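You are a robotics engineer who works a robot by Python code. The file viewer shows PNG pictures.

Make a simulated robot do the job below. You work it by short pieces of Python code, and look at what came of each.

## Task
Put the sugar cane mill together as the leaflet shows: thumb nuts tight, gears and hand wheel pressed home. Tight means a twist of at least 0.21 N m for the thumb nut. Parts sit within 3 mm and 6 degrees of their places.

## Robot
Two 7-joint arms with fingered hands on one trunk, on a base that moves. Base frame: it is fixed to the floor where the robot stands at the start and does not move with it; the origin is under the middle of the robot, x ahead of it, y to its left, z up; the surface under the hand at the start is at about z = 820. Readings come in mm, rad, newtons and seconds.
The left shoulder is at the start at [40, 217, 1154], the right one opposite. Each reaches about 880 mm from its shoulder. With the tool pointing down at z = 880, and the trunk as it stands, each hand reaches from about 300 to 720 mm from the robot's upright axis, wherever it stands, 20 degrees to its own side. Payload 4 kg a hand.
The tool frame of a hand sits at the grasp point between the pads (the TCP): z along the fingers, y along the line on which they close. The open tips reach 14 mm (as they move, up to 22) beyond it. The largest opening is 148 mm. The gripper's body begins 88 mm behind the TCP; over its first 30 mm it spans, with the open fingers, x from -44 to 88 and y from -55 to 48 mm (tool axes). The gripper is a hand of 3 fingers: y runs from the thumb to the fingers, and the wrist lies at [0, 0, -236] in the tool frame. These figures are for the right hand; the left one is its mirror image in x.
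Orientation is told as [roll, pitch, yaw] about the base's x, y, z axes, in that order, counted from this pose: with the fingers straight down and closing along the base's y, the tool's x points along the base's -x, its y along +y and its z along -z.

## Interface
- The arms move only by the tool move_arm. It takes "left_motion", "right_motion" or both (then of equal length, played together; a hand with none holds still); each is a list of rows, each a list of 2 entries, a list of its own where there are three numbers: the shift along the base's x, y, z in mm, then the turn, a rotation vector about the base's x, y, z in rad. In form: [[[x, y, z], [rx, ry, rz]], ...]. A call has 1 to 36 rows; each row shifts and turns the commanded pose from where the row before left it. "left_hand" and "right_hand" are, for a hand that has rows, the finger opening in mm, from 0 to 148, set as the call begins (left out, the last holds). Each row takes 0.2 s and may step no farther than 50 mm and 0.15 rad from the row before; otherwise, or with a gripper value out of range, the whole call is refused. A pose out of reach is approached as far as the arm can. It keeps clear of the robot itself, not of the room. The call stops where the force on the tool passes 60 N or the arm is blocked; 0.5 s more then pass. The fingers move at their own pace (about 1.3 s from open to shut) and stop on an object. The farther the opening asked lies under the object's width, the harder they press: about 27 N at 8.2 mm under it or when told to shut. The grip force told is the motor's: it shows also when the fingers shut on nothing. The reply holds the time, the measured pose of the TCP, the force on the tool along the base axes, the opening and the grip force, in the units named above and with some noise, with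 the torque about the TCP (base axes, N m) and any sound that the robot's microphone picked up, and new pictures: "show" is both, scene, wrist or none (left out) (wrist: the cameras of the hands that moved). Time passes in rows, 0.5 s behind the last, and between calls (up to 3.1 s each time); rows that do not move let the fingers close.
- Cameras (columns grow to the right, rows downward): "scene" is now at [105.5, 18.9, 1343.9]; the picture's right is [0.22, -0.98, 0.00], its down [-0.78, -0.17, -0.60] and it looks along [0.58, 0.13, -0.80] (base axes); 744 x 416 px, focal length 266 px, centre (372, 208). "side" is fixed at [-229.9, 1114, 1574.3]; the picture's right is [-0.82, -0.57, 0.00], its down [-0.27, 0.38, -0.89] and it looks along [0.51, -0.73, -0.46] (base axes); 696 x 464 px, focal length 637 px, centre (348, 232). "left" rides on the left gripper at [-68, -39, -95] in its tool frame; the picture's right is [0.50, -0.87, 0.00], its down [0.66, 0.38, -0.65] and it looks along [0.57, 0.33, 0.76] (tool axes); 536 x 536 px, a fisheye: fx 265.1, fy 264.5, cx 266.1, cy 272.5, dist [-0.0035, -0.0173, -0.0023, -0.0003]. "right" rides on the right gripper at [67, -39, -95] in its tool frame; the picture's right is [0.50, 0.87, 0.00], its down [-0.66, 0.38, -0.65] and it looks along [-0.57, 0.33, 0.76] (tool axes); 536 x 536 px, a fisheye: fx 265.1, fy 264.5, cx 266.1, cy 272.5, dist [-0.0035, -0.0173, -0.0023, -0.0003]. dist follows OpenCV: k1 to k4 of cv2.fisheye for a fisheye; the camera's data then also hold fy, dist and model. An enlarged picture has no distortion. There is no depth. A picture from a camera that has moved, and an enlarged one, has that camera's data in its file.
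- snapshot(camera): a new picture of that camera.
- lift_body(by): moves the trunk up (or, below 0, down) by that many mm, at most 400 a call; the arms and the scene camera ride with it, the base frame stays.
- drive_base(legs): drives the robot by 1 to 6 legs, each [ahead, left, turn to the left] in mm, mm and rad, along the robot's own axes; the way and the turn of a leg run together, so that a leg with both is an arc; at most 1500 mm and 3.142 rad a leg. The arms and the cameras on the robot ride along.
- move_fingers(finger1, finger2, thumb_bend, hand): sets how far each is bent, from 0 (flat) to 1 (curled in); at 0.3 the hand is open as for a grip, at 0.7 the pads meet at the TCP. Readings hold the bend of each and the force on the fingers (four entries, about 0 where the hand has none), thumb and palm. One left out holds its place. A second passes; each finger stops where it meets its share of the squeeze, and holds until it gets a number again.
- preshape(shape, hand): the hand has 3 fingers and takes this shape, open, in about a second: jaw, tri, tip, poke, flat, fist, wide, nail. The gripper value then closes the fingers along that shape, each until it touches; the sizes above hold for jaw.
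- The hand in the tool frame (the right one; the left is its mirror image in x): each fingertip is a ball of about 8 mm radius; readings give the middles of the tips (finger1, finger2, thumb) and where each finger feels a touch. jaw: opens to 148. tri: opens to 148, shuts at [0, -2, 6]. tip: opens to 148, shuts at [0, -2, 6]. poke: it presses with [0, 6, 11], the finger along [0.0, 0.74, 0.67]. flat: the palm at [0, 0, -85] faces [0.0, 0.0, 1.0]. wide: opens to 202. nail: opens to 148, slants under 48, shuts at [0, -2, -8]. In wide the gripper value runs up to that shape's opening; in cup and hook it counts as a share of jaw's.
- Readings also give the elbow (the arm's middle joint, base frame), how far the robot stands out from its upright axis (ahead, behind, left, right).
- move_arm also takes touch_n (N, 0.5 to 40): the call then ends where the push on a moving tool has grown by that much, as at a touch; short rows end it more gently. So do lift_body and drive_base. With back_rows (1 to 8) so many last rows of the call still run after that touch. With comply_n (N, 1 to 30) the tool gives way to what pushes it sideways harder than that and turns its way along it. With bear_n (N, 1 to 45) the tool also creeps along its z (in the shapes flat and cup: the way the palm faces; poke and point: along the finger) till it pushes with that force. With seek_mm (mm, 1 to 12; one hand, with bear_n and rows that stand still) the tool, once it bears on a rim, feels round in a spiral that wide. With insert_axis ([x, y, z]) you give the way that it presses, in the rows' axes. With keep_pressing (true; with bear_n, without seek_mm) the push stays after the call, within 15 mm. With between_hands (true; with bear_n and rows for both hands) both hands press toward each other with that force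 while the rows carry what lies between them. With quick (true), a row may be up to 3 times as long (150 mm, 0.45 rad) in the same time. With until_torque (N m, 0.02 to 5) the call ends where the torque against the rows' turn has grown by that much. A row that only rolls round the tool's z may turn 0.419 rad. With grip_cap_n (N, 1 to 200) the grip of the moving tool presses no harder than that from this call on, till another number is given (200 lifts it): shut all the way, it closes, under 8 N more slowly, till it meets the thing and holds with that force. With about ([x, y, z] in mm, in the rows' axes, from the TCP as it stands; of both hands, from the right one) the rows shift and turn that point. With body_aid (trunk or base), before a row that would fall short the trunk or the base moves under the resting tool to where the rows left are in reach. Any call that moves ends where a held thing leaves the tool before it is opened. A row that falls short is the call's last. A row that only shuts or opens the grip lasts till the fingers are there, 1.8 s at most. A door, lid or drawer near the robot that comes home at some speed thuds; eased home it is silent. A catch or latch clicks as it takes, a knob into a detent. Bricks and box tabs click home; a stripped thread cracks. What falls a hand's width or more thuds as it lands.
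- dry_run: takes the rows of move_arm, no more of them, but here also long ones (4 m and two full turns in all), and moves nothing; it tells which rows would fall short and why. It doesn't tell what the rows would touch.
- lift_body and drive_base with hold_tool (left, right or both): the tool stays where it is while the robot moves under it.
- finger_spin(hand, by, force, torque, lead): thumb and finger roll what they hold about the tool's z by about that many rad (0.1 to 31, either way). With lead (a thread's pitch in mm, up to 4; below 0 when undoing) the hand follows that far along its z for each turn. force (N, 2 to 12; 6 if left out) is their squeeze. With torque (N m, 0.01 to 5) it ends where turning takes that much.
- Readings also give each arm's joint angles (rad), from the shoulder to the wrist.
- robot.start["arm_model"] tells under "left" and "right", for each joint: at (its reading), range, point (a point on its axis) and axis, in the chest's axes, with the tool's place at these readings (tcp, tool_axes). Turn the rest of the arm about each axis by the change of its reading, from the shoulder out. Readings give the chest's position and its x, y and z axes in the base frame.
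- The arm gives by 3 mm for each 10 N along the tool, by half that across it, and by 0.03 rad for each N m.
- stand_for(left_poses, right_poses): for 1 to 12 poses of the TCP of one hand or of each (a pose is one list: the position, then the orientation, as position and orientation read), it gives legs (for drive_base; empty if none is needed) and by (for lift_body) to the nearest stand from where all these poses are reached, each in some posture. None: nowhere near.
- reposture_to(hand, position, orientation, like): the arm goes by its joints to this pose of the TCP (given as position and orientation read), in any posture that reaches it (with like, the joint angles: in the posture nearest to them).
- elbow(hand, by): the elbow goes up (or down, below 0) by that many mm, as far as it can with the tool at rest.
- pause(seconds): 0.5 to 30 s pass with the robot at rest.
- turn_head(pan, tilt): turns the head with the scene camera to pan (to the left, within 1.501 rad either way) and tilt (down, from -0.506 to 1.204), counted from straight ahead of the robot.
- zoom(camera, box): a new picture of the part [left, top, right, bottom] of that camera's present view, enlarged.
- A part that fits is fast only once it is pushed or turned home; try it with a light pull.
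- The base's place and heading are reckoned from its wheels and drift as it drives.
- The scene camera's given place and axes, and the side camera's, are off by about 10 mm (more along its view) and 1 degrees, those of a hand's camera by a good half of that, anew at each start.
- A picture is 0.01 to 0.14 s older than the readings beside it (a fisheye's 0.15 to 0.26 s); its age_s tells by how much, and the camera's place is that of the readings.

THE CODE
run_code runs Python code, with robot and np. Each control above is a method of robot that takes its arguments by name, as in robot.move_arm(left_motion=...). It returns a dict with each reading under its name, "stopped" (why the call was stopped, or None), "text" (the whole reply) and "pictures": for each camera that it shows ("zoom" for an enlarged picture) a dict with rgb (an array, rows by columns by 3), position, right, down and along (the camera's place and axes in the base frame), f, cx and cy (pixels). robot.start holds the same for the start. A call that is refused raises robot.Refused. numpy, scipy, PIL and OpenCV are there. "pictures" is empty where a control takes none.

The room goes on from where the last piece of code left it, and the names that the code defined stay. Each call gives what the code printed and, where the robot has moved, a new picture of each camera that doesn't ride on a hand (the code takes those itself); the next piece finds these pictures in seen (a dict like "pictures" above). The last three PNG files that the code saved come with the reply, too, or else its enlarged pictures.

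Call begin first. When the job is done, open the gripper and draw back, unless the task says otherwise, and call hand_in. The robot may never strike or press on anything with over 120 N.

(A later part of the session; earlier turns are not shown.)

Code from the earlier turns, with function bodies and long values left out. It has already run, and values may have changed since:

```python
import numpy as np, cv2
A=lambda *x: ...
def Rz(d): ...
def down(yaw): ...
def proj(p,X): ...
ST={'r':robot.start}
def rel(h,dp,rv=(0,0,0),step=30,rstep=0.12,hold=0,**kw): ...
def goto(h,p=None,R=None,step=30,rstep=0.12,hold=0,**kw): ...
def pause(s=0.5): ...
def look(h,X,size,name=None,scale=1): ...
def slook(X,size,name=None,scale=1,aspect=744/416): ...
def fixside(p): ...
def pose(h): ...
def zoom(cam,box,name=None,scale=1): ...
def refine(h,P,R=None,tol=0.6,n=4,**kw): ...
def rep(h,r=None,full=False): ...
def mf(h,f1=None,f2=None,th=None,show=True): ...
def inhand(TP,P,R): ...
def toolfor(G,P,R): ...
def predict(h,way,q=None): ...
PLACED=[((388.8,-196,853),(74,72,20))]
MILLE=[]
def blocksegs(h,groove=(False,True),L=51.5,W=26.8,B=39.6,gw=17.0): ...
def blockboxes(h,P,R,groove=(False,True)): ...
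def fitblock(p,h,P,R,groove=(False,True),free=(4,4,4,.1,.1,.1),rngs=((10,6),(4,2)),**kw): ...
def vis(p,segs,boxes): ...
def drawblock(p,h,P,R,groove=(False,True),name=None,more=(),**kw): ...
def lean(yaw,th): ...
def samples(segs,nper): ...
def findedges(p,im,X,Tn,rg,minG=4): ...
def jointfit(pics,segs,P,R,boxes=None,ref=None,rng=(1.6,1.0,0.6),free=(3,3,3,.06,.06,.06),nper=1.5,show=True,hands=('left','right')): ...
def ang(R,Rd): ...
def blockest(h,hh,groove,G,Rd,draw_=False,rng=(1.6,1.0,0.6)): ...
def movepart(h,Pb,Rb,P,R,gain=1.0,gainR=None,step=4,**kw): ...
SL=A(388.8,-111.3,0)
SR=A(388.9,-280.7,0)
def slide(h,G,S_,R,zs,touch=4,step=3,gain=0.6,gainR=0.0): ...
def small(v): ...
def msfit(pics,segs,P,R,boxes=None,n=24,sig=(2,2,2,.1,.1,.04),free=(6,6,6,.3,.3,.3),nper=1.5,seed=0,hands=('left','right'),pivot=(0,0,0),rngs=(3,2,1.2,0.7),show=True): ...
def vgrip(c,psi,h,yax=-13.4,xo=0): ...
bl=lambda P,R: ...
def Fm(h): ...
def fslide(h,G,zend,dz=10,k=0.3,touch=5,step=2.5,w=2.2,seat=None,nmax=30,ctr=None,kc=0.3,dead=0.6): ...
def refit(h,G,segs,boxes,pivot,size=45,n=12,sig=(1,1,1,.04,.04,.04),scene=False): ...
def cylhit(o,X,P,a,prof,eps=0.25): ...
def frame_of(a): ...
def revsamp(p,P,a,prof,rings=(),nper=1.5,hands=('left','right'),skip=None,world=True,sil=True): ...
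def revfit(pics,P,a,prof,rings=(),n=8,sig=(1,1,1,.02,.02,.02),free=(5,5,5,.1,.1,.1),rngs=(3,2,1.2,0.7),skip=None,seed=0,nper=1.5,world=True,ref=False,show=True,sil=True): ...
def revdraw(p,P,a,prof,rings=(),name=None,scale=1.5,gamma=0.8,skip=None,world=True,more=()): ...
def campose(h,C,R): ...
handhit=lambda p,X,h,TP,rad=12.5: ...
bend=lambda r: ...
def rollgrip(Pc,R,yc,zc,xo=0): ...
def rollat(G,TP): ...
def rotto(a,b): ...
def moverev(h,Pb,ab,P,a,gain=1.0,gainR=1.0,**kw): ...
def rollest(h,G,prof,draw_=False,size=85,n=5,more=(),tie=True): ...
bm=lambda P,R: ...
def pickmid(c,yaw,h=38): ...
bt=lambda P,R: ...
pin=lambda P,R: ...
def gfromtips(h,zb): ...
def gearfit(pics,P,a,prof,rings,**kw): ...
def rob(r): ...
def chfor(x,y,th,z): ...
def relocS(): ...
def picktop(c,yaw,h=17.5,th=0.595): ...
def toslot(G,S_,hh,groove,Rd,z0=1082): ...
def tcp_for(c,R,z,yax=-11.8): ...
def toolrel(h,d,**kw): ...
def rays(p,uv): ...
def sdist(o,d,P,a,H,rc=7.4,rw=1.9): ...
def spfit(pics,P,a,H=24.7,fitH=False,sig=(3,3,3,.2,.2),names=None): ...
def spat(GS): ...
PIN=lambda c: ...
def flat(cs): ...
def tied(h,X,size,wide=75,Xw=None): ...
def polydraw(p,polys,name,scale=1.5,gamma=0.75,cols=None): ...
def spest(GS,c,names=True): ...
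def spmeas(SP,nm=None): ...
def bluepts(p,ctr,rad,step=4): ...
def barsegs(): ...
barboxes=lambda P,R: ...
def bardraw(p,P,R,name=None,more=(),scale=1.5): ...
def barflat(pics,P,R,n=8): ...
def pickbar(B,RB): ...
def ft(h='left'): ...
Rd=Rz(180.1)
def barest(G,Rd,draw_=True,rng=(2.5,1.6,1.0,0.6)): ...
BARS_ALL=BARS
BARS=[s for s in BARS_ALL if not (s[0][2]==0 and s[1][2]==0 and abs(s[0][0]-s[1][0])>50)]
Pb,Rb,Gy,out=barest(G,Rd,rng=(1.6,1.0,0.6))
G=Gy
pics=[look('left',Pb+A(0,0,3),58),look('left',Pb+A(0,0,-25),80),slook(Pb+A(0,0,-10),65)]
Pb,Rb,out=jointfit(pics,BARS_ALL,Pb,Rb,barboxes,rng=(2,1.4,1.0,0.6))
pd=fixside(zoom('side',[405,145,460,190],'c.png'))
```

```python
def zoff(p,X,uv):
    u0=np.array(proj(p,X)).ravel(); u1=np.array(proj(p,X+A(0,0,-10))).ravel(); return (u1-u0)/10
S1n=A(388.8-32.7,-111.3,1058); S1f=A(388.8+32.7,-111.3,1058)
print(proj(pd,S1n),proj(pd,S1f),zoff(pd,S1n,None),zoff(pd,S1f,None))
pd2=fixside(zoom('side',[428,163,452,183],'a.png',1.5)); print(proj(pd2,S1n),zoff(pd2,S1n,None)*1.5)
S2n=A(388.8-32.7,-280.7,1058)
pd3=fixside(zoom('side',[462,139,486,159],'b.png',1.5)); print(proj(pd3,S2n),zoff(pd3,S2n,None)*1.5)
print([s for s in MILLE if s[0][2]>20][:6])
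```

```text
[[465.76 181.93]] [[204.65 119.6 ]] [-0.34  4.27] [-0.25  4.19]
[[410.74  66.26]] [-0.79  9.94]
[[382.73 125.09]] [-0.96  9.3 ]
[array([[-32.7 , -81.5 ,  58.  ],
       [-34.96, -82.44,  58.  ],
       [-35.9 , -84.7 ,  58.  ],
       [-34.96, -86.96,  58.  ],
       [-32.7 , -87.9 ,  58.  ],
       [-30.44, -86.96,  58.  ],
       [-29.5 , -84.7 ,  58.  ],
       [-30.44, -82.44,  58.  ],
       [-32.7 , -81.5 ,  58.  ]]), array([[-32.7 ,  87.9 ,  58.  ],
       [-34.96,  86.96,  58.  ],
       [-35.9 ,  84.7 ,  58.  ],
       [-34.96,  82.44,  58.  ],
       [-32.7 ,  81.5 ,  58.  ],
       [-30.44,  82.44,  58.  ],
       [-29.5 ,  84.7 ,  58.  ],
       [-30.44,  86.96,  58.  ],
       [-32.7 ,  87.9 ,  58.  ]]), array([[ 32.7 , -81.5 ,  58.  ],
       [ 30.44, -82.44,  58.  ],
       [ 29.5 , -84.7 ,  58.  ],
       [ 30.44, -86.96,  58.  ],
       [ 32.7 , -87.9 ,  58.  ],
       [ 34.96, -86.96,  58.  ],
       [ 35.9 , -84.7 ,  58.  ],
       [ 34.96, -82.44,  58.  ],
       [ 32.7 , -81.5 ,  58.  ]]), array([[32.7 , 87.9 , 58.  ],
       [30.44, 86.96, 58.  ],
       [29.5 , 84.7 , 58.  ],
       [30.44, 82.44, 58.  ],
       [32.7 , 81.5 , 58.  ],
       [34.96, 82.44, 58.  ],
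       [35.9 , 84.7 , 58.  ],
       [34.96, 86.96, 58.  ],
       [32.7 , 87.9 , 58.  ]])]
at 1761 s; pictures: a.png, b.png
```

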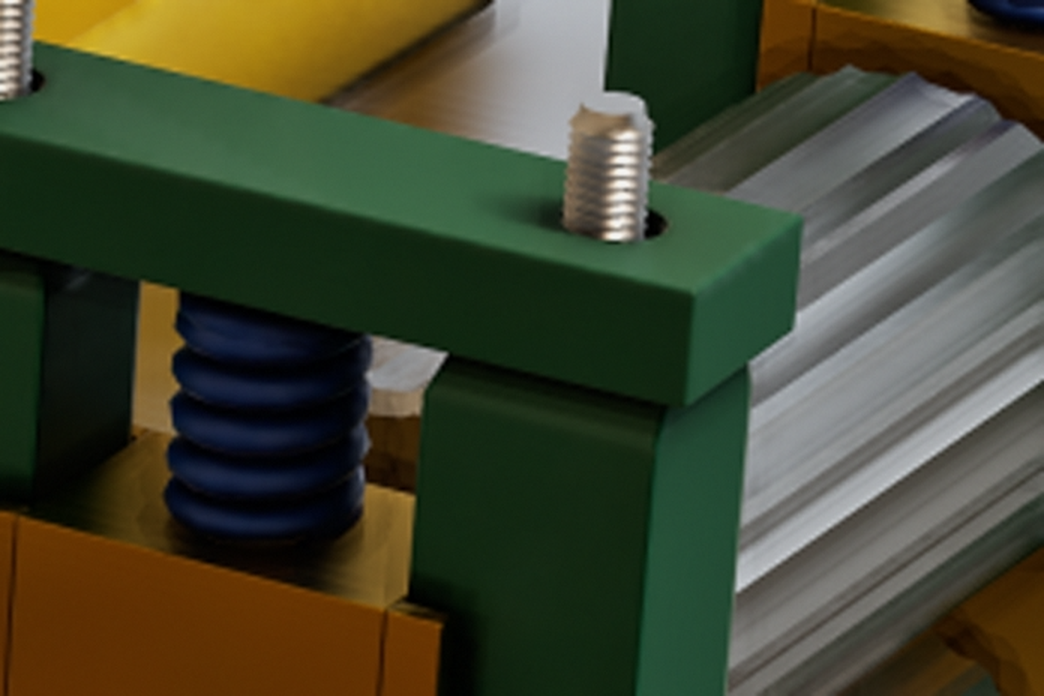

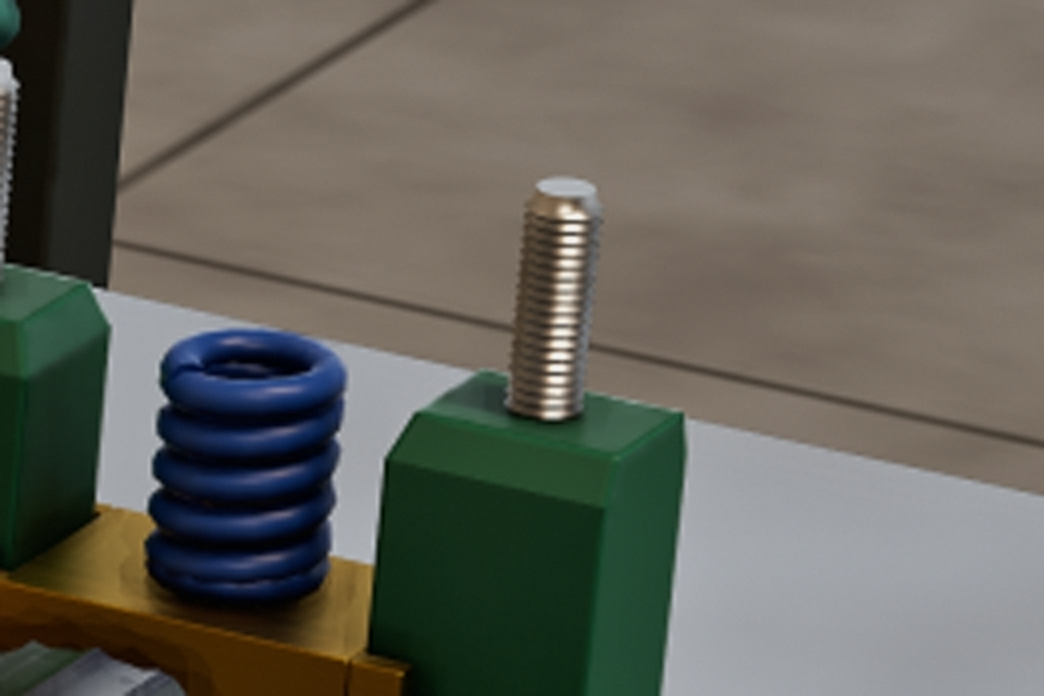

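```python
PLACED.append(((388.8,-111.3,1039.5),(46,11.2,5.2)))
B2=A(311.4,349.7,820.6); RB2=Rz(-16.6)
mf('left',0.70,0.70,0.48,show=False)
way=[(A(400,20,1120),down(130)),(A(380,200,1080),down(60)),(A(320,340,1000),down(10)),(tcp_for(B2,down(-16.6),900,-19),down(-16.6)),(tcp_for(B2,down(-16.6),835,-19),down(-16.6))]
predict('left',way)
for p_,R_ in way[:4]: goto('left',p_,R_,step=25,rstep=0.12)
pause(); rep('left')
pa=look('left',B2+A(0,0,8),62); o=barflat([pa],B2,RB2,n=14); B2,RB2=o[0],o[1]; psi=np.degrees(np.arctan2(RB2[1,0],RB2[0,0])); print(B2,psi)
i=bardraw(pa,B2,RB2,'a.png')
```

```text
-> [ 400.   20. 1120.] q [ 1.72  0.98 -1.56  1.86 -2.15  2.06  1.32] elb [ 303.  280. 1323.] err 0.000 (143, 'palm', 'mill')
   -> [ 380.  200. 1080.] q [ 1.84  1.44 -1.78  1.97 -2.16  1.97 -0.21] elb [ 196.  410. 1303.] err 0.000 (191, 'palm', 'mill')
   -> [ 320.  340. 1000.] q [ 1.73  1.82 -1.87  1.97 -2.2   1.75 -1.34] elb [  75.  469. 1271.] err 0.000 (228, 'cam', 'cradle')
   -> [317. 368. 900.] q [ 1.68  1.77 -2.17  1.81 -2.08  1.29 -1.7 ] elb [  90.  464. 1267.] err 0.000 (141, 'cam', 'cradle')
   -> [317. 368. 835.] q [ 1.66  1.62 -2.43  1.69 -1.94  0.94 -1.55] elb [ 134.  447. 1266.] err 0.000 (89, 'cam', 'cradle')
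   !! off [-3.29 -1.97  0.1 ] [ 0.42 -0.32 -0.16]
left pos [316.2 368.3 898.9] z [0.004, -0.002, -1.0] x [-0.96  0.28 -0.  ] F [0.19, -0.3, 0.22] T [-0.02, 0.01, 0.04] gap 38.7 grip 0.2 stop: None
  msfit [0.72, 0.72, 0.72, 0.72, 0.72] d [ 0.85 -1.83  1.39] [-0.   -0.   -0.08]
[312.25 347.87 821.99] -16.68270773485817
at 1772 s; pictures: scene, side, a.png
```

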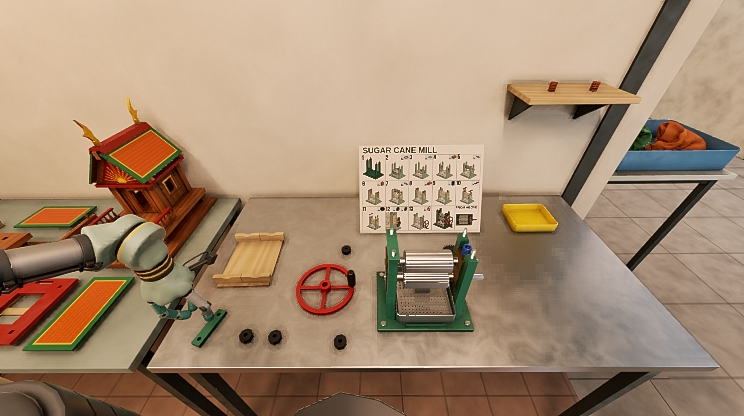

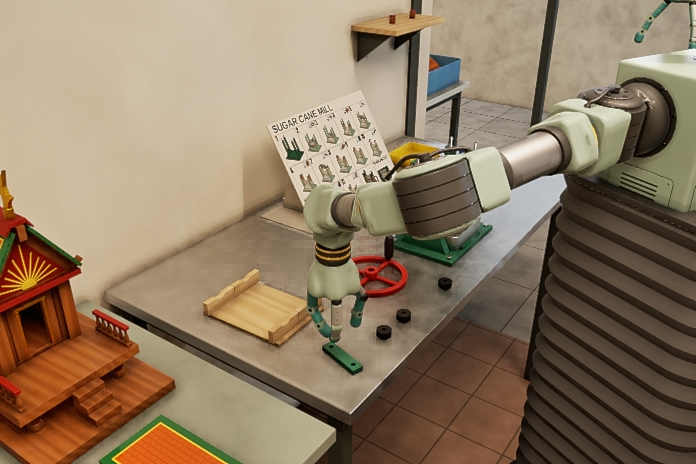

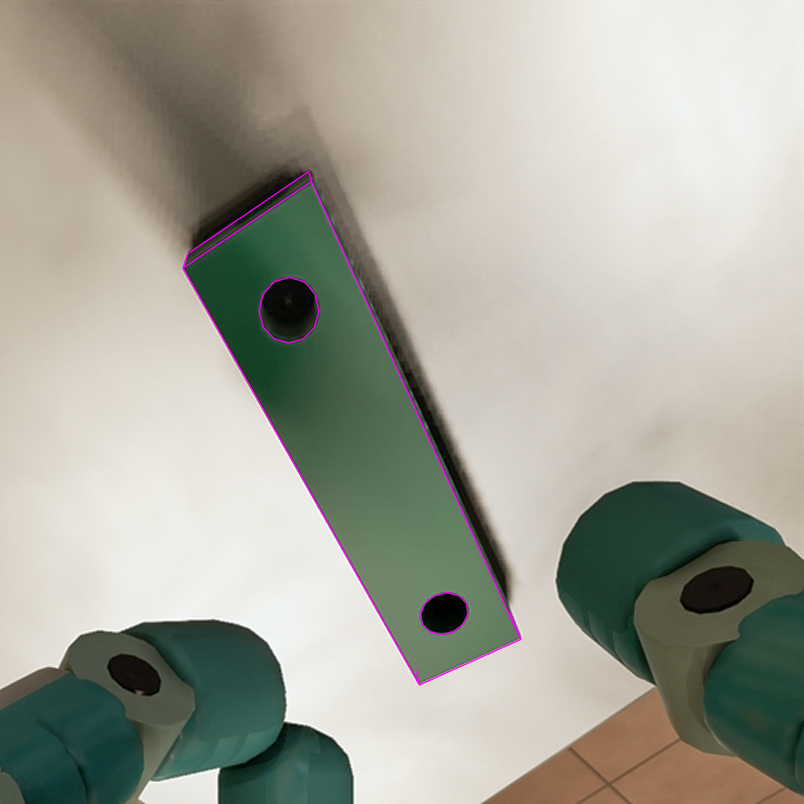

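```python
R=down(psi); refine('left',tcp_for(B2,R,850,-20),R)
def barg():
    global B2,RB2
    pause(); pa=look('left',B2+A(0,0,8),58); o=barflat([pa],B2,RB2,n=10); B2,RB2=o[0],o[1]; g=inhand(pose('left'),B2,RB2)[0]; print(B2,g); return g
g=barg()
toolrel('left',(g[0],g[1]+19.5,g[2]-19),step=4,touch_n=2)
r=rel('left',(0,0,-9),step=1,touch_n=1.5); pause(); ft(); rep('left')
rel('left',(0,0,0.5)); g=barg()
toolrel('left',(g[0],g[1]+15.0,0),step=1.5); g=barg(); ft()
mf('left',th=0.545); mf('left',th=0.575); ft(); mf('left',th=0.588)
for i in range(3): pause(); ft()
rel('left',(0,0,6),step=2); ft()
for i in range(4): pause(); ft()
G=(A(0,-13.6,14.3),inhand(pose('left'),B2,RB2)[1])
Pb,Rb,G,pics=refit('left',G,BARS,barboxes,(0,0,8),size=58,n=12); print(Pb,G)
bardraw(pics[0],Pb,Rb,'a.png'); pd=fixside(zoom('side',[310,330,375,385],'b.png'))
```

```text
refine 3 [ 0.46 -0.28 -1.07] [ 0.04 -0.01  0.09]
  msfit [0.66, 0.66, 0.66, 0.63, 0.57] d [ 3.96 -1.19  2.71] [ 0.   -0.   -0.26]
[316.21 346.68 824.7 ] [ -4.59 -20.73  25.72]
   >> stopped in row 9 (left hand): the force on the tool changed by as much as was asked; the commanded pose now lies on the row's line, as far along as the tool got
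   [[-6.8, 4.9, 6.0], [6.9, 3.9, 5.5], [-0.5, -49.3, 6.1]] [0.1, 0.0, 0.0] 0.1 [-0.   0.1  1.4]
left pos [321.5 365.7 834.3] z [-0.0, -0.001, -1.0] x [-0.96  0.28 -0.  ] F [-0.03, 0.13, 1.35] T [0.01, -0.01, -0.01] gap 37.7 grip 0.1 stop: None
  msfit [0.72, 0.7, 0.69, 0.69, 0.67] d [-2.87  1.81 -3.25] [-0.   -0.    0.21]
[313.34 348.49 821.46] [  4.4  -19.85  14.16]
  msfit [0.76, 0.76, 0.76, 0.76, 0.76] d [-1.43 -0.51 -0.31] [-0.   -0.   -0.05]
[311.92 347.98 821.14] [ -0.68 -14.57  14.77]
   [[-6.8, 4.9, 6.0], [7.2, 5.8, 6.2], [-0.5, -49.3, 6.1]] [0.1, 0.0, 0.0] 0.2 [0.3 1.1 0.5]
  fingers [[-6.8, 4.9, 6.0], [7.2, 5.8, 6.2], [0.0, -38.2, 6.0]] [0.7, 0.7, 0.54] [0.1, 0.1, 0.1, 0.1, 0.1, 0.0] None grip 0.1
  fingers [[-7.5, 3.4, 4.6], [6.8, 3.8, 6.5], [-0.1, -32.3, 5.5]] [0.7, 0.7, 0.56] [3.3, 3.9, 0.1, 0.0, 5.2, 0.0] [[-6.0, -0.8, 5.2], [6.1, -0.8, 7.2], [0.3, -26.9, 5.2]] grip 5.6
   [[-7.5, 3.4, 4.6], [6.8, 3.8, 6.5], [-0.1, -32.3, 5.5]] [3.3, 3.9, 5.2] 5.6 [0.1 0.1 0.4]
  fingers [[-6.1, 5.8, 7.3], [7.7, 5.5, 6.1], [0.5, -29.6, 6.3]] [0.69, 0.69, 0.58] [5.2, 4.2, 0.0, 0.1, 6.9, 0.0] [[-5.7, 1.1, 9.1], [7.4, 0.1, 6.0], [0.1, -24.0, 6.9]] grip 8.4
   [[-7.1, 2.6, 5.7], [6.5, 3.8, 6.1], [0.0, -33.7, 5.5]] [2.0, 2.1, 3.3] 3.5 [0.9 0.5 0.7]
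   [[-7.1, 2.6, 5.7], [5.8, 4.5, 6.0], [0.1, -31.9, 8.2]] [3.5, 3.8, 7.4] 7.4 [-0.4 -0.4  0.4]
   [[-5.2, 5.8, 7.1], [7.7, 6.2, 7.2], [0.0, -29.8, 4.8]] [4.9, 2.7, 4.6] 6.3 [-0.  -0.6  0.5]
   [[-8.7, 2.4, 6.1], [4.9, 4.4, 5.5], [0.0, -29.8, 4.8]] [3.4, 3.7, 5.4] 6.4 [-1.  -0.4  1.5]
   [[-5.1, 6.7, 7.1], [8.6, 4.1, 6.7], [-0.4, -31.9, 7.8]] [0.0, 1.3, 1.9] 1.1 [ 0.  -0.7  1.5]
   [[-5.7, 5.0, 5.6], [10.3, 5.7, 7.9], [0.5, -28.9, 7.9]] [0.5, 2.1, 3.3] 2.2 [-0.4 -1.1  1.8]
   [[-5.7, 5.0, 5.6], [10.3, 5.7, 7.9], [0.5, -28.9, 7.9]] [0.6, 2.0, 3.3] 2.9 [-0.5 -1.1  1.8]
   [[-5.7, 5.0, 5.6], [10.3, 5.7, 7.9], [0.5, -28.9, 7.9]] [0.7, 2.0, 3.2] 3.0 [-0.2 -1.2  2.5]
  msfit [0.52, 0.52, 0.52, 0.52, 0.52] d [ 1.06  1.22 -4.74] [8.41 8.01 1.21]
[310.5  350.56 823.92] (array([  0.73, -11.33,  18.88]), array([[-0.98,  0.  , -0.18],
       [ 0.02,  0.99, -0.1 ],
       [ 0.17, -0.1 , -0.98]]))
at 1794 s; pictures: scene, side, a.png, b.png
```

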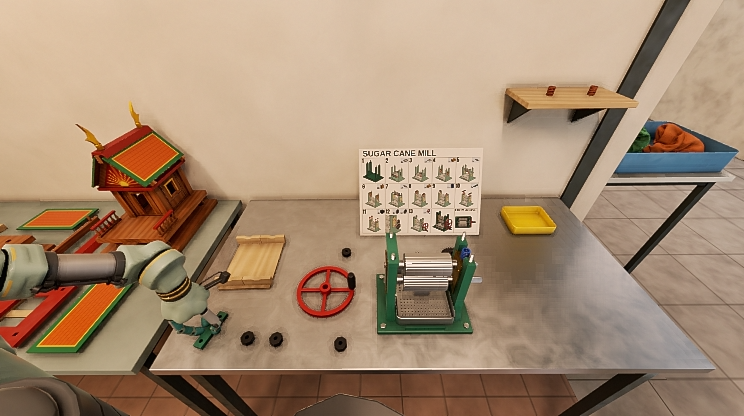

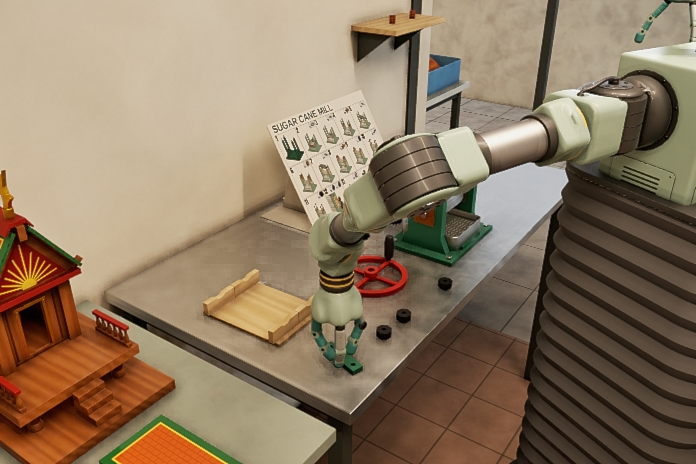

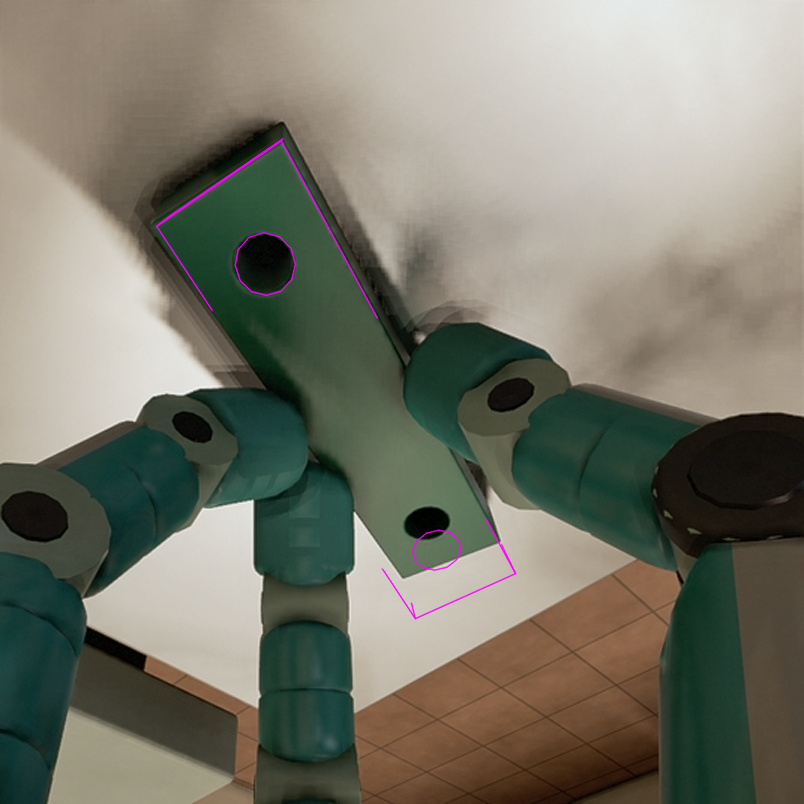

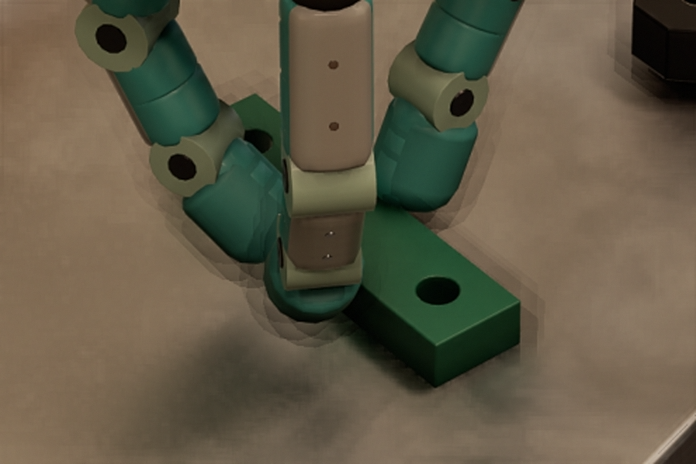

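```python
mf('left',th=0.48); toolrel('left',(0,3.5,0),step=2); 
B2=A(311.9,348.0,820.8); g=barg()
toolrel('left',(g[0],g[1]+18.5,0),step=2)
r=rel('left',(0,0,-10),step=1,touch_n=1.5); pause(); ft(); rep('left')
rel('left',(0,0,0.3)); g=barg()
toolrel('left',(g[0],g[1]+15.2,0),step=1.5); g=barg(); ft()
def steady(n=12,h='left'):
    last=None; k=0
    for i in range(n):
        pause(); ft(h); f=np.array([ST['r'][h+'_finger forces'][j] for j in (0,1,4)])
        k=k+1 if last is not None and np.abs(f-last).max()<0.5 else 0
        last=f
        if k>=2: return True
    return False
mf('left',th=0.545); mf('left',th=0.575); mf('left',th=0.603)
ok=steady(); print(ok)
pa=look('left',B2+A(0,0,8),58); o=msfit([pa],BARS,B2,RB2,barboxes,n=14,sig=(1.5,1.5,0.5,0.03,0.02,0.05),pivot=(0,0,8)); 
G=inhand(pose('left'),o[0],o[1]); print(G)
i=bardraw(pa,o[0],o[1],'a.png'); pd=fixside(zoom('side',[310,330,375,385],'b.png'))
```

```text
fingers [[-6.9, 4.6, 5.5], [6.7, 4.0, 5.7], [0.5, -50.2, 6.0]] [0.69, 0.7, 0.48] [0.0, 0.0, 0.1, 0.0, 0.0, 0.0] None grip 0.1
  msfit [0.75, 0.75, 0.75, 0.75, 0.74] d [ 0.31 -2.2   0.71] [-0.   -0.    0.08]
[312.21 345.8  821.51] [ -3.3  -18.15  21.2 ]
   >> stopped in row 9 (left hand): the force on the tool changed by as much as was asked; the commanded pose now lies on the row's line, as far along as the tool got
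   [[-6.7, 4.4, 5.8], [6.7, 4.0, 5.7], [0.0, -49.4, 5.7]] [0.0, 0.0, 0.0] 0.1 [ 0.3 -0.1  0.1]
left pos [321.1 365.  836.2] z [-0.0, -0.001, -1.0] x [-0.96  0.28 -0.  ] F [0.28, -0.11, 0.09] T [-0.02, 0.0, 0.01] gap 38.8 grip 0.1 stop: None
  msfit [0.8, 0.8, 0.8, 0.8, 0.8] d [0.65 1.32 0.01] [-0.   -0.    0.01]
[312.86 347.12 821.53] [  1.88 -19.48  15.29]
  msfit [0.77, 0.77, 0.77, 0.77, 0.77] d [-0.63 -0.79 -0.92] [-0.   -0.   -0.03]
[312.23 346.33 820.61] [ -0.5 -15.   14.7]
   [[-6.7, 4.4, 5.8], [6.7, 4.0, 5.7], [0.0, -49.4, 5.7]] [0.1, 0.0, 0.0] 0.0 [ 0.3 -0.2  0.5]
  fingers [[-6.7, 4.4, 5.8], [6.7, 4.0, 5.7], [0.3, -37.8, 5.7]] [0.7, 0.7, 0.54] [0.1, 0.1, 0.1, 0.1, 0.1, 0.1] None grip 0.1
  fingers [[-6.7, 4.4, 5.8], [6.7, 4.0, 5.7], [0.5, -32.4, 5.4]] [0.7, 0.7, 0.56] [3.6, 4.1, 0.0, 0.0, 5.5, 0.0] [[-6.0, -1.7, 7.1], [5.9, -0.2, 7.1], [-0.6, -26.5, 5.0]] grip 6.6
  fingers [[-7.6, 6.1, 6.2], [6.5, 5.8, 6.0], [-0.2, -28.9, 7.6]] [0.69, 0.69, 0.61] [6.4, 6.3, 0.0, 0.0, 16.2, 0.0] [[-7.3, 0.1, 6.4], [7.1, 1.3, 6.4], [0.1, -26.4, 11.3]] grip 14.6
   [[-9.1, 1.7, 5.0], [5.7, 2.9, 4.7], [-0.2, -32.1, 8.8]] [7.6, 7.9, 20.5] 17.6 [0.3 2.2 5.9]
   [[-9.1, 1.7, 5.0], [5.7, 2.9, 4.7], [-0.2, -32.1, 8.8]] [7.6, 7.9, 20.5] 18.0 [0.3 2.8 5.4]
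   [[-9.1, 1.7, 5.0], [5.7, 2.9, 4.7], [-0.2, -32.1, 8.8]] [7.5, 8.1, 20.5] 17.6 [0.4 3.1 6.1]
True
  msfit [0.69, 0.68, 0.68, 0.68, 0.68] d [ 1.73 -0.25  4.35] [ 4.82 -4.31 -1.98]
(array([ -2.51, -14.88,  12.44]), array([[-1.  , -0.04,  0.05],
       [-0.04,  0.99, -0.1 ],
       [-0.05, -0.11, -0.99]]))
at 1808 s; pictures: scene, side, a.png, b.png
```

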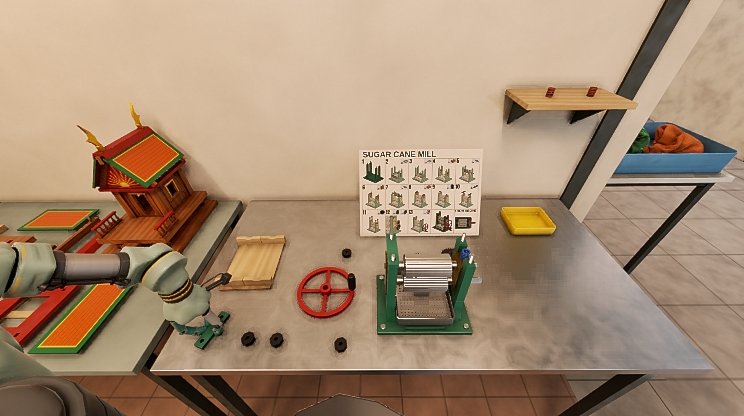

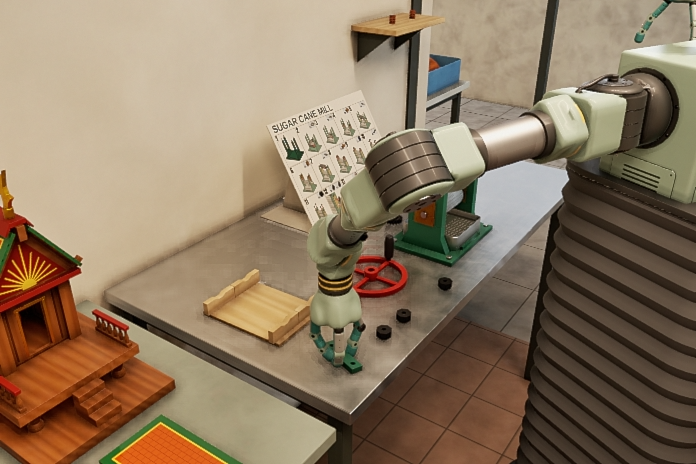

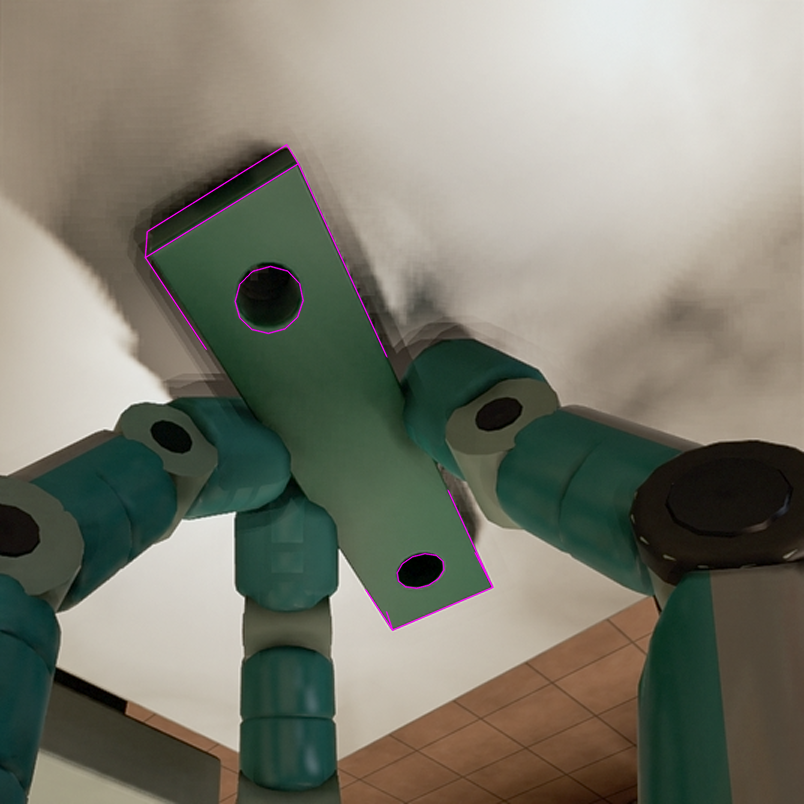

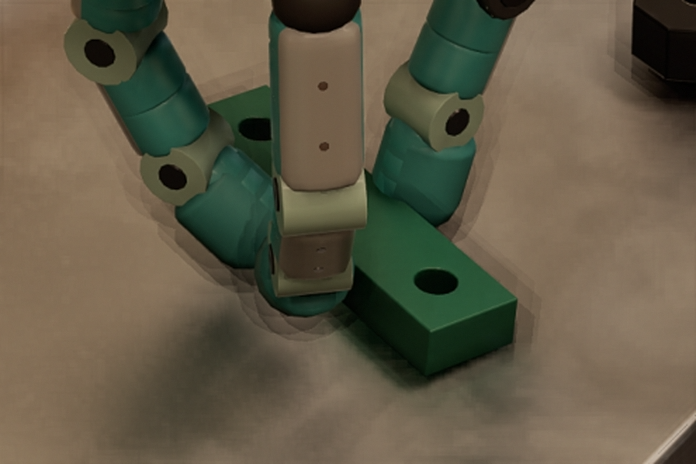

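```python
rel('left',(0,0,9),step=1.5); ft()
ok=steady(); print(ok)
Pb,Rb,G,pics=refit('left',G,BARS,barboxes,(0,0,8),size=58,n=16,sig=(1,1,1,0.06,0.04,0.04)); print(Pb,G)
bardraw(pics[0],Pb,Rb,'a.png'); pd=fixside(zoom('side',[310,330,375,385],'b.png'))
```

```text
[[-8.1, 1.0, 5.0], [6.2, 2.4, 5.2], [-0.4, -33.9, 9.2]] [6.4, 6.6, 12.4] 12.6 [-0.   0.2 -0.9]
   [[-8.1, 1.0, 5.0], [6.2, 2.4, 5.2], [-0.4, -33.9, 9.2]] [6.3, 6.7, 12.4] 12.3 [ 0.2 -0.1 -1.4]
   [[-8.1, 1.0, 5.0], [6.2, 2.4, 5.2], [-0.4, -33.9, 9.2]] [6.3, 6.7, 12.4] 12.4 [ 0.1 -0.2 -2.3]
   [[-8.1, 1.0, 5.0], [6.2, 2.4, 5.2], [-0.4, -33.9, 9.2]] [6.3, 6.7, 12.5] 12.8 [-0.1  0.1 -1.7]
True
  msfit [0.8, 0.8, 0.8, 0.8, 0.8] d [-0.36 -1.35 -2.12] [ 2.4   0.91 -0.74]
[314.58 344.92 829.53] (array([ -2.34, -16.  ,  14.53]), array([[-1.  , -0.06,  0.03],
       [-0.06,  0.99, -0.14],
       [-0.02, -0.14, -0.99]]))
at 1811 s; pictures: scene, side, a.png, b.png
```

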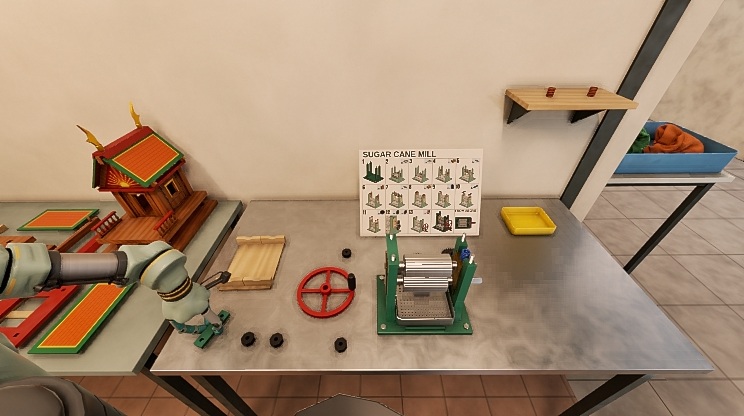

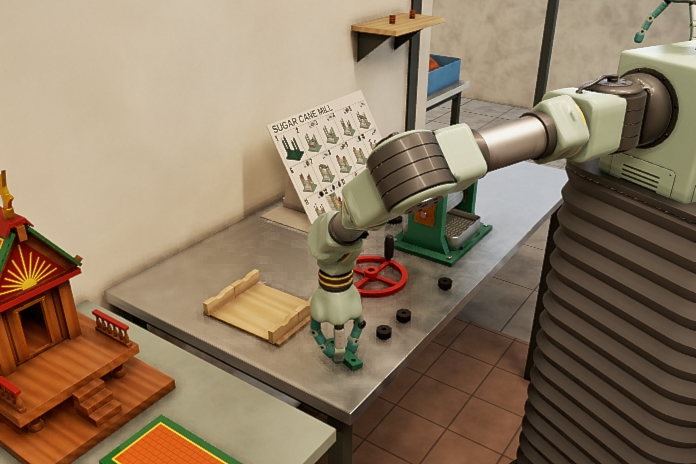

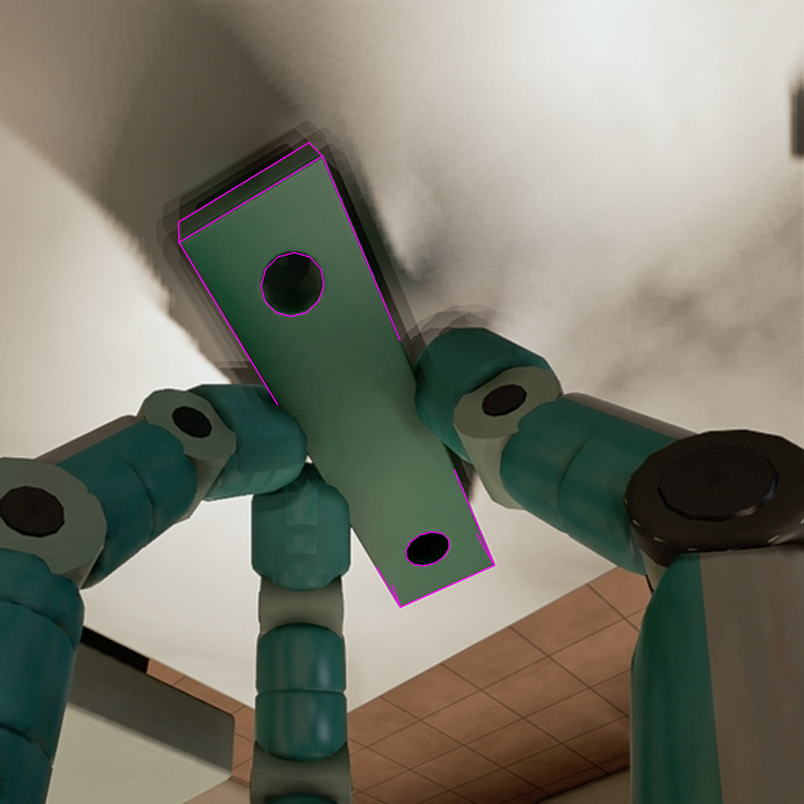

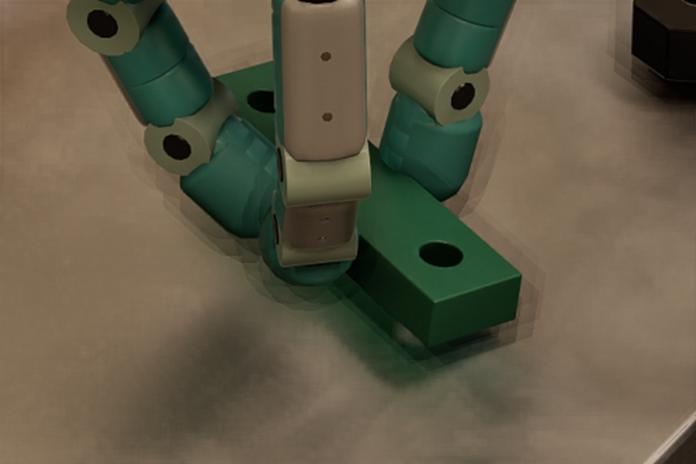

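```python
Rd=Rz(0.1)
Pt,Rt=toolfor(G,SR+A(0,0,1090),Rd)
way=[(A(320,350,1000),down(-16.6)),(A(380,200,1110),down(-10)),(A(400,-50,1140),down(0)),(Pt,Rt),toolfor(G,SR+A(0,0,1034),Rd)]
predict('left',way)
for p_,R_ in way[:4]:
    goto('left',p_,R_,step=17,rstep=0.08); ft()
pause(); rep('left')
Pb,Rb,G2,out=barest(G,Rd,rng=(2.5,1.6,1.0,0.6)); print(G2)
```

```text
-> [ 320.  350. 1000.] q [ 1.62  1.82 -1.8   1.95 -2.16  1.69 -1.8 ] elb [  74.  473. 1282.] err 0.000 (114, 'cam', 'cradle')
   -> [ 380.  200. 1110.] q [ 1.75  1.43 -1.59  1.96 -2.21  2.11 -1.5 ] elb [ 200.  410. 1306.] err 0.000 (245, 'cam', 'cradle')
   -> [ 400.  -50. 1140.] q [ 1.7   0.78 -1.5   1.75 -2.18  2.13 -0.89] elb [ 328.  216. 1331.] err 0.000 (170, 'cam', 'mill')
   -> [ 386. -263. 1102.] q [ 1.55  0.3  -1.39  1.35 -2.23  1.95 -0.67] elb [ 335.   40. 1291.] err 0.000 (131, 'cam', 'mill')
   -> [ 386. -263. 1046.] q [ 1.45  0.3  -1.4   1.36 -2.28  1.87 -0.63] elb [ 333.   43. 1254.] err 0.000 (76, 'cam', 'mill')
   [[-8.1, 1.0, 5.0], [6.6, 0.8, 4.5], [-0.4, -33.9, 9.2]] [6.2, 6.6, 12.4] 12.4 [-0.3  0.6 -1.5]
   [[-8.1, 1.0, 5.0], [6.6, 0.8, 4.5], [-0.4, -33.9, 9.2]] [6.2, 6.8, 12.4] 13.2 [-0.   0.2 -1.9]
   [[-8.9, -0.3, 5.3], [6.6, 0.8, 4.5], [-0.4, -33.9, 9.2]] [6.4, 6.8, 12.4] 12.6 [-1.3 -0.  -1.6]
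   [[-8.9, -0.3, 5.3], [6.6, 0.8, 4.5], [-0.4, -33.9, 9.2]] [6.4, 6.8, 12.2] 12.8 [-0.   0.7 -1. ]
left pos [ 387.5 -265.  1101.2] z [-0.02, -0.142, -0.99] x [-1.   -0.06  0.03] F [-0.21, 0.14, -2.05] T [0.04, -0.04, -0.02] gap 21.1 grip 12.4 stop: None
  joint [ 388.18 -283.29 1088.31] d [-2.42 -1.67 -0.75] [-1.03  0.76 -0.17] cams {'left': [-2.5, -1.3, -0.1], 'scene': [0.3, -0.0, -0.3]} n [(171, 'P'), (80, 'M'), (172, 'P'), (85, 'M'), (129, 'P'), (50, 'M')]
  bar [ 388.18 -283.29 1088.31] [-1.13  0.89 -0.17]
(array([ -2.49, -16.22,  15.24]), array([[-1.  , -0.06,  0.01],
       [-0.06,  0.99, -0.12],
       [-0.  , -0.12, -0.99]]))
at 1825 s; pictures: scene, side, a.png, b.png
```

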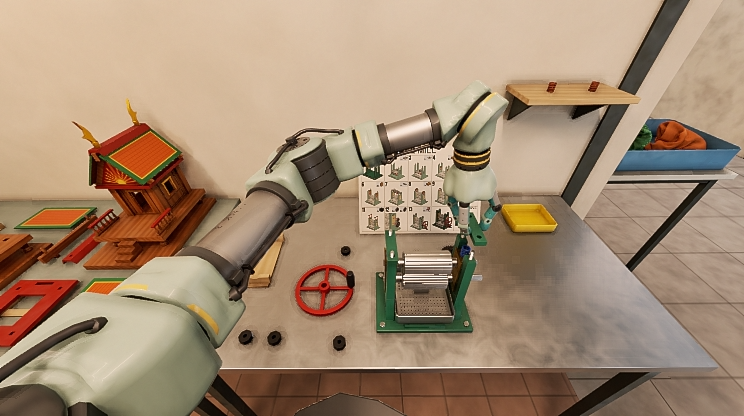

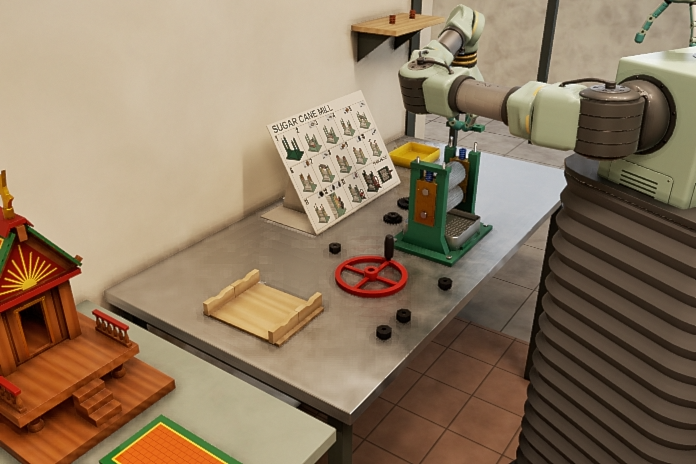

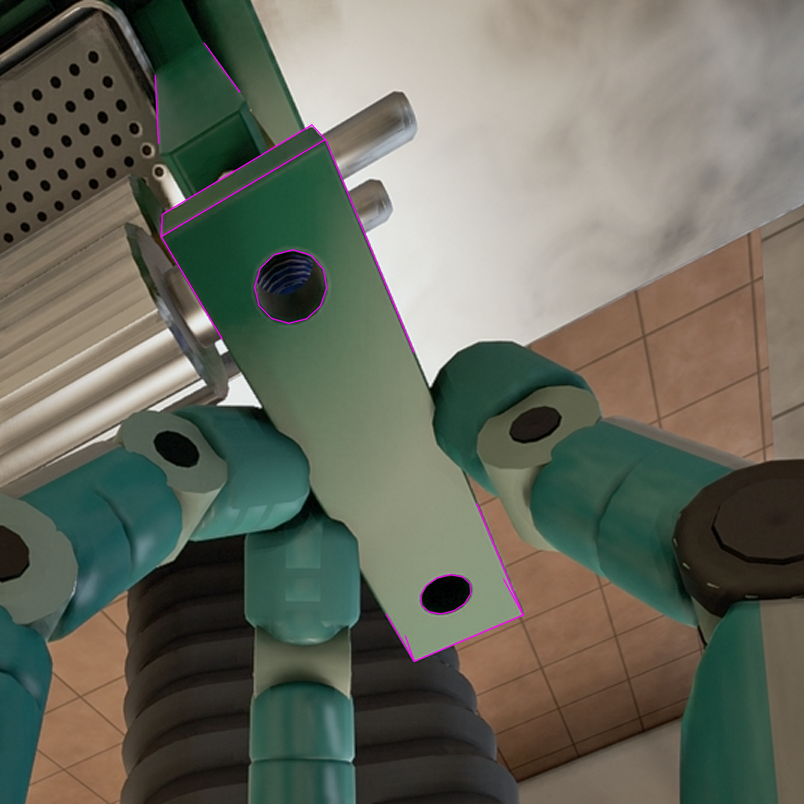

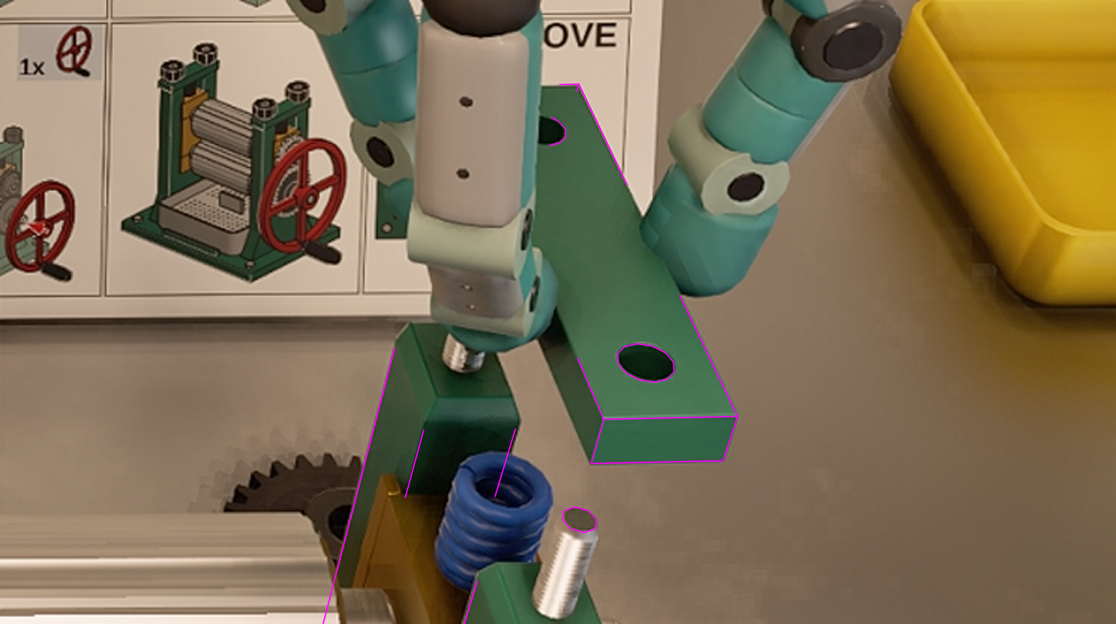

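```python
G=G2
movepart('left',Pb,Rb,SR+A(0,0,1069),Rd,step=4,touch_n=3)
Pb,Rb,G,out=barest(G,Rd,False,rng=(2.5,1.6,1.0,0.6))
movepart('left',Pb,Rb,SR+A(0,0,1061),Rd,gain=0.9,step=2,touch_n=2)
Pb,Rb,G,out=barest(G,Rd,True,rng=(2.5,1.6,1.0,0.6)); ft(); print(G)
pd=fixside(zoom('side',[440,128,490,168],'c.png'))
```

```text
joint [ 388.66 -278.71 1070.76] d [-1.13 -0.43  0.4 ] [-0.24 -0.13  0.01] cams {'left': [-1.1, -0.4, 0.2], 'scene': [0.4, -0.2, -0.2]} n [(174, 'P'), (78, 'M'), (173, 'P'), (81, 'M'), (124, 'P'), (45, 'M')]
  bar [ 388.66 -278.71 1070.76] [-0.09  0.2  -0.22]
  joint [ 388.81 -280.86 1058.93] d [-1.8  -0.4   0.37] [0.28 0.02 0.05] cams {'left': [-1.8, -0.5, 0.3], 'scene': [0.3, -0.0, -0.4]} n [(172, 'P'), (81, 'M'), (171, 'P'), (82, 'M'), (120, 'P'), (43, 'M')]
  bar [ 388.81 -280.86 1058.93] [ 0.31 -0.19 -0.26]
   [[-8.9, -0.3, 5.3], [6.6, 0.8, 4.5], [-0.4, -33.9, 9.2]] [6.3, 6.9, 12.3] 12.8 [-0.1  0.  -1.6]
(array([ -2.56, -16.24,  15.1 ]), array([[-1.  , -0.06,  0.01],
       [-0.06,  0.99, -0.12],
       [-0.01, -0.12, -0.99]]))
at 1829 s; pictures: scene, side, a.png, b.png, c.png
```

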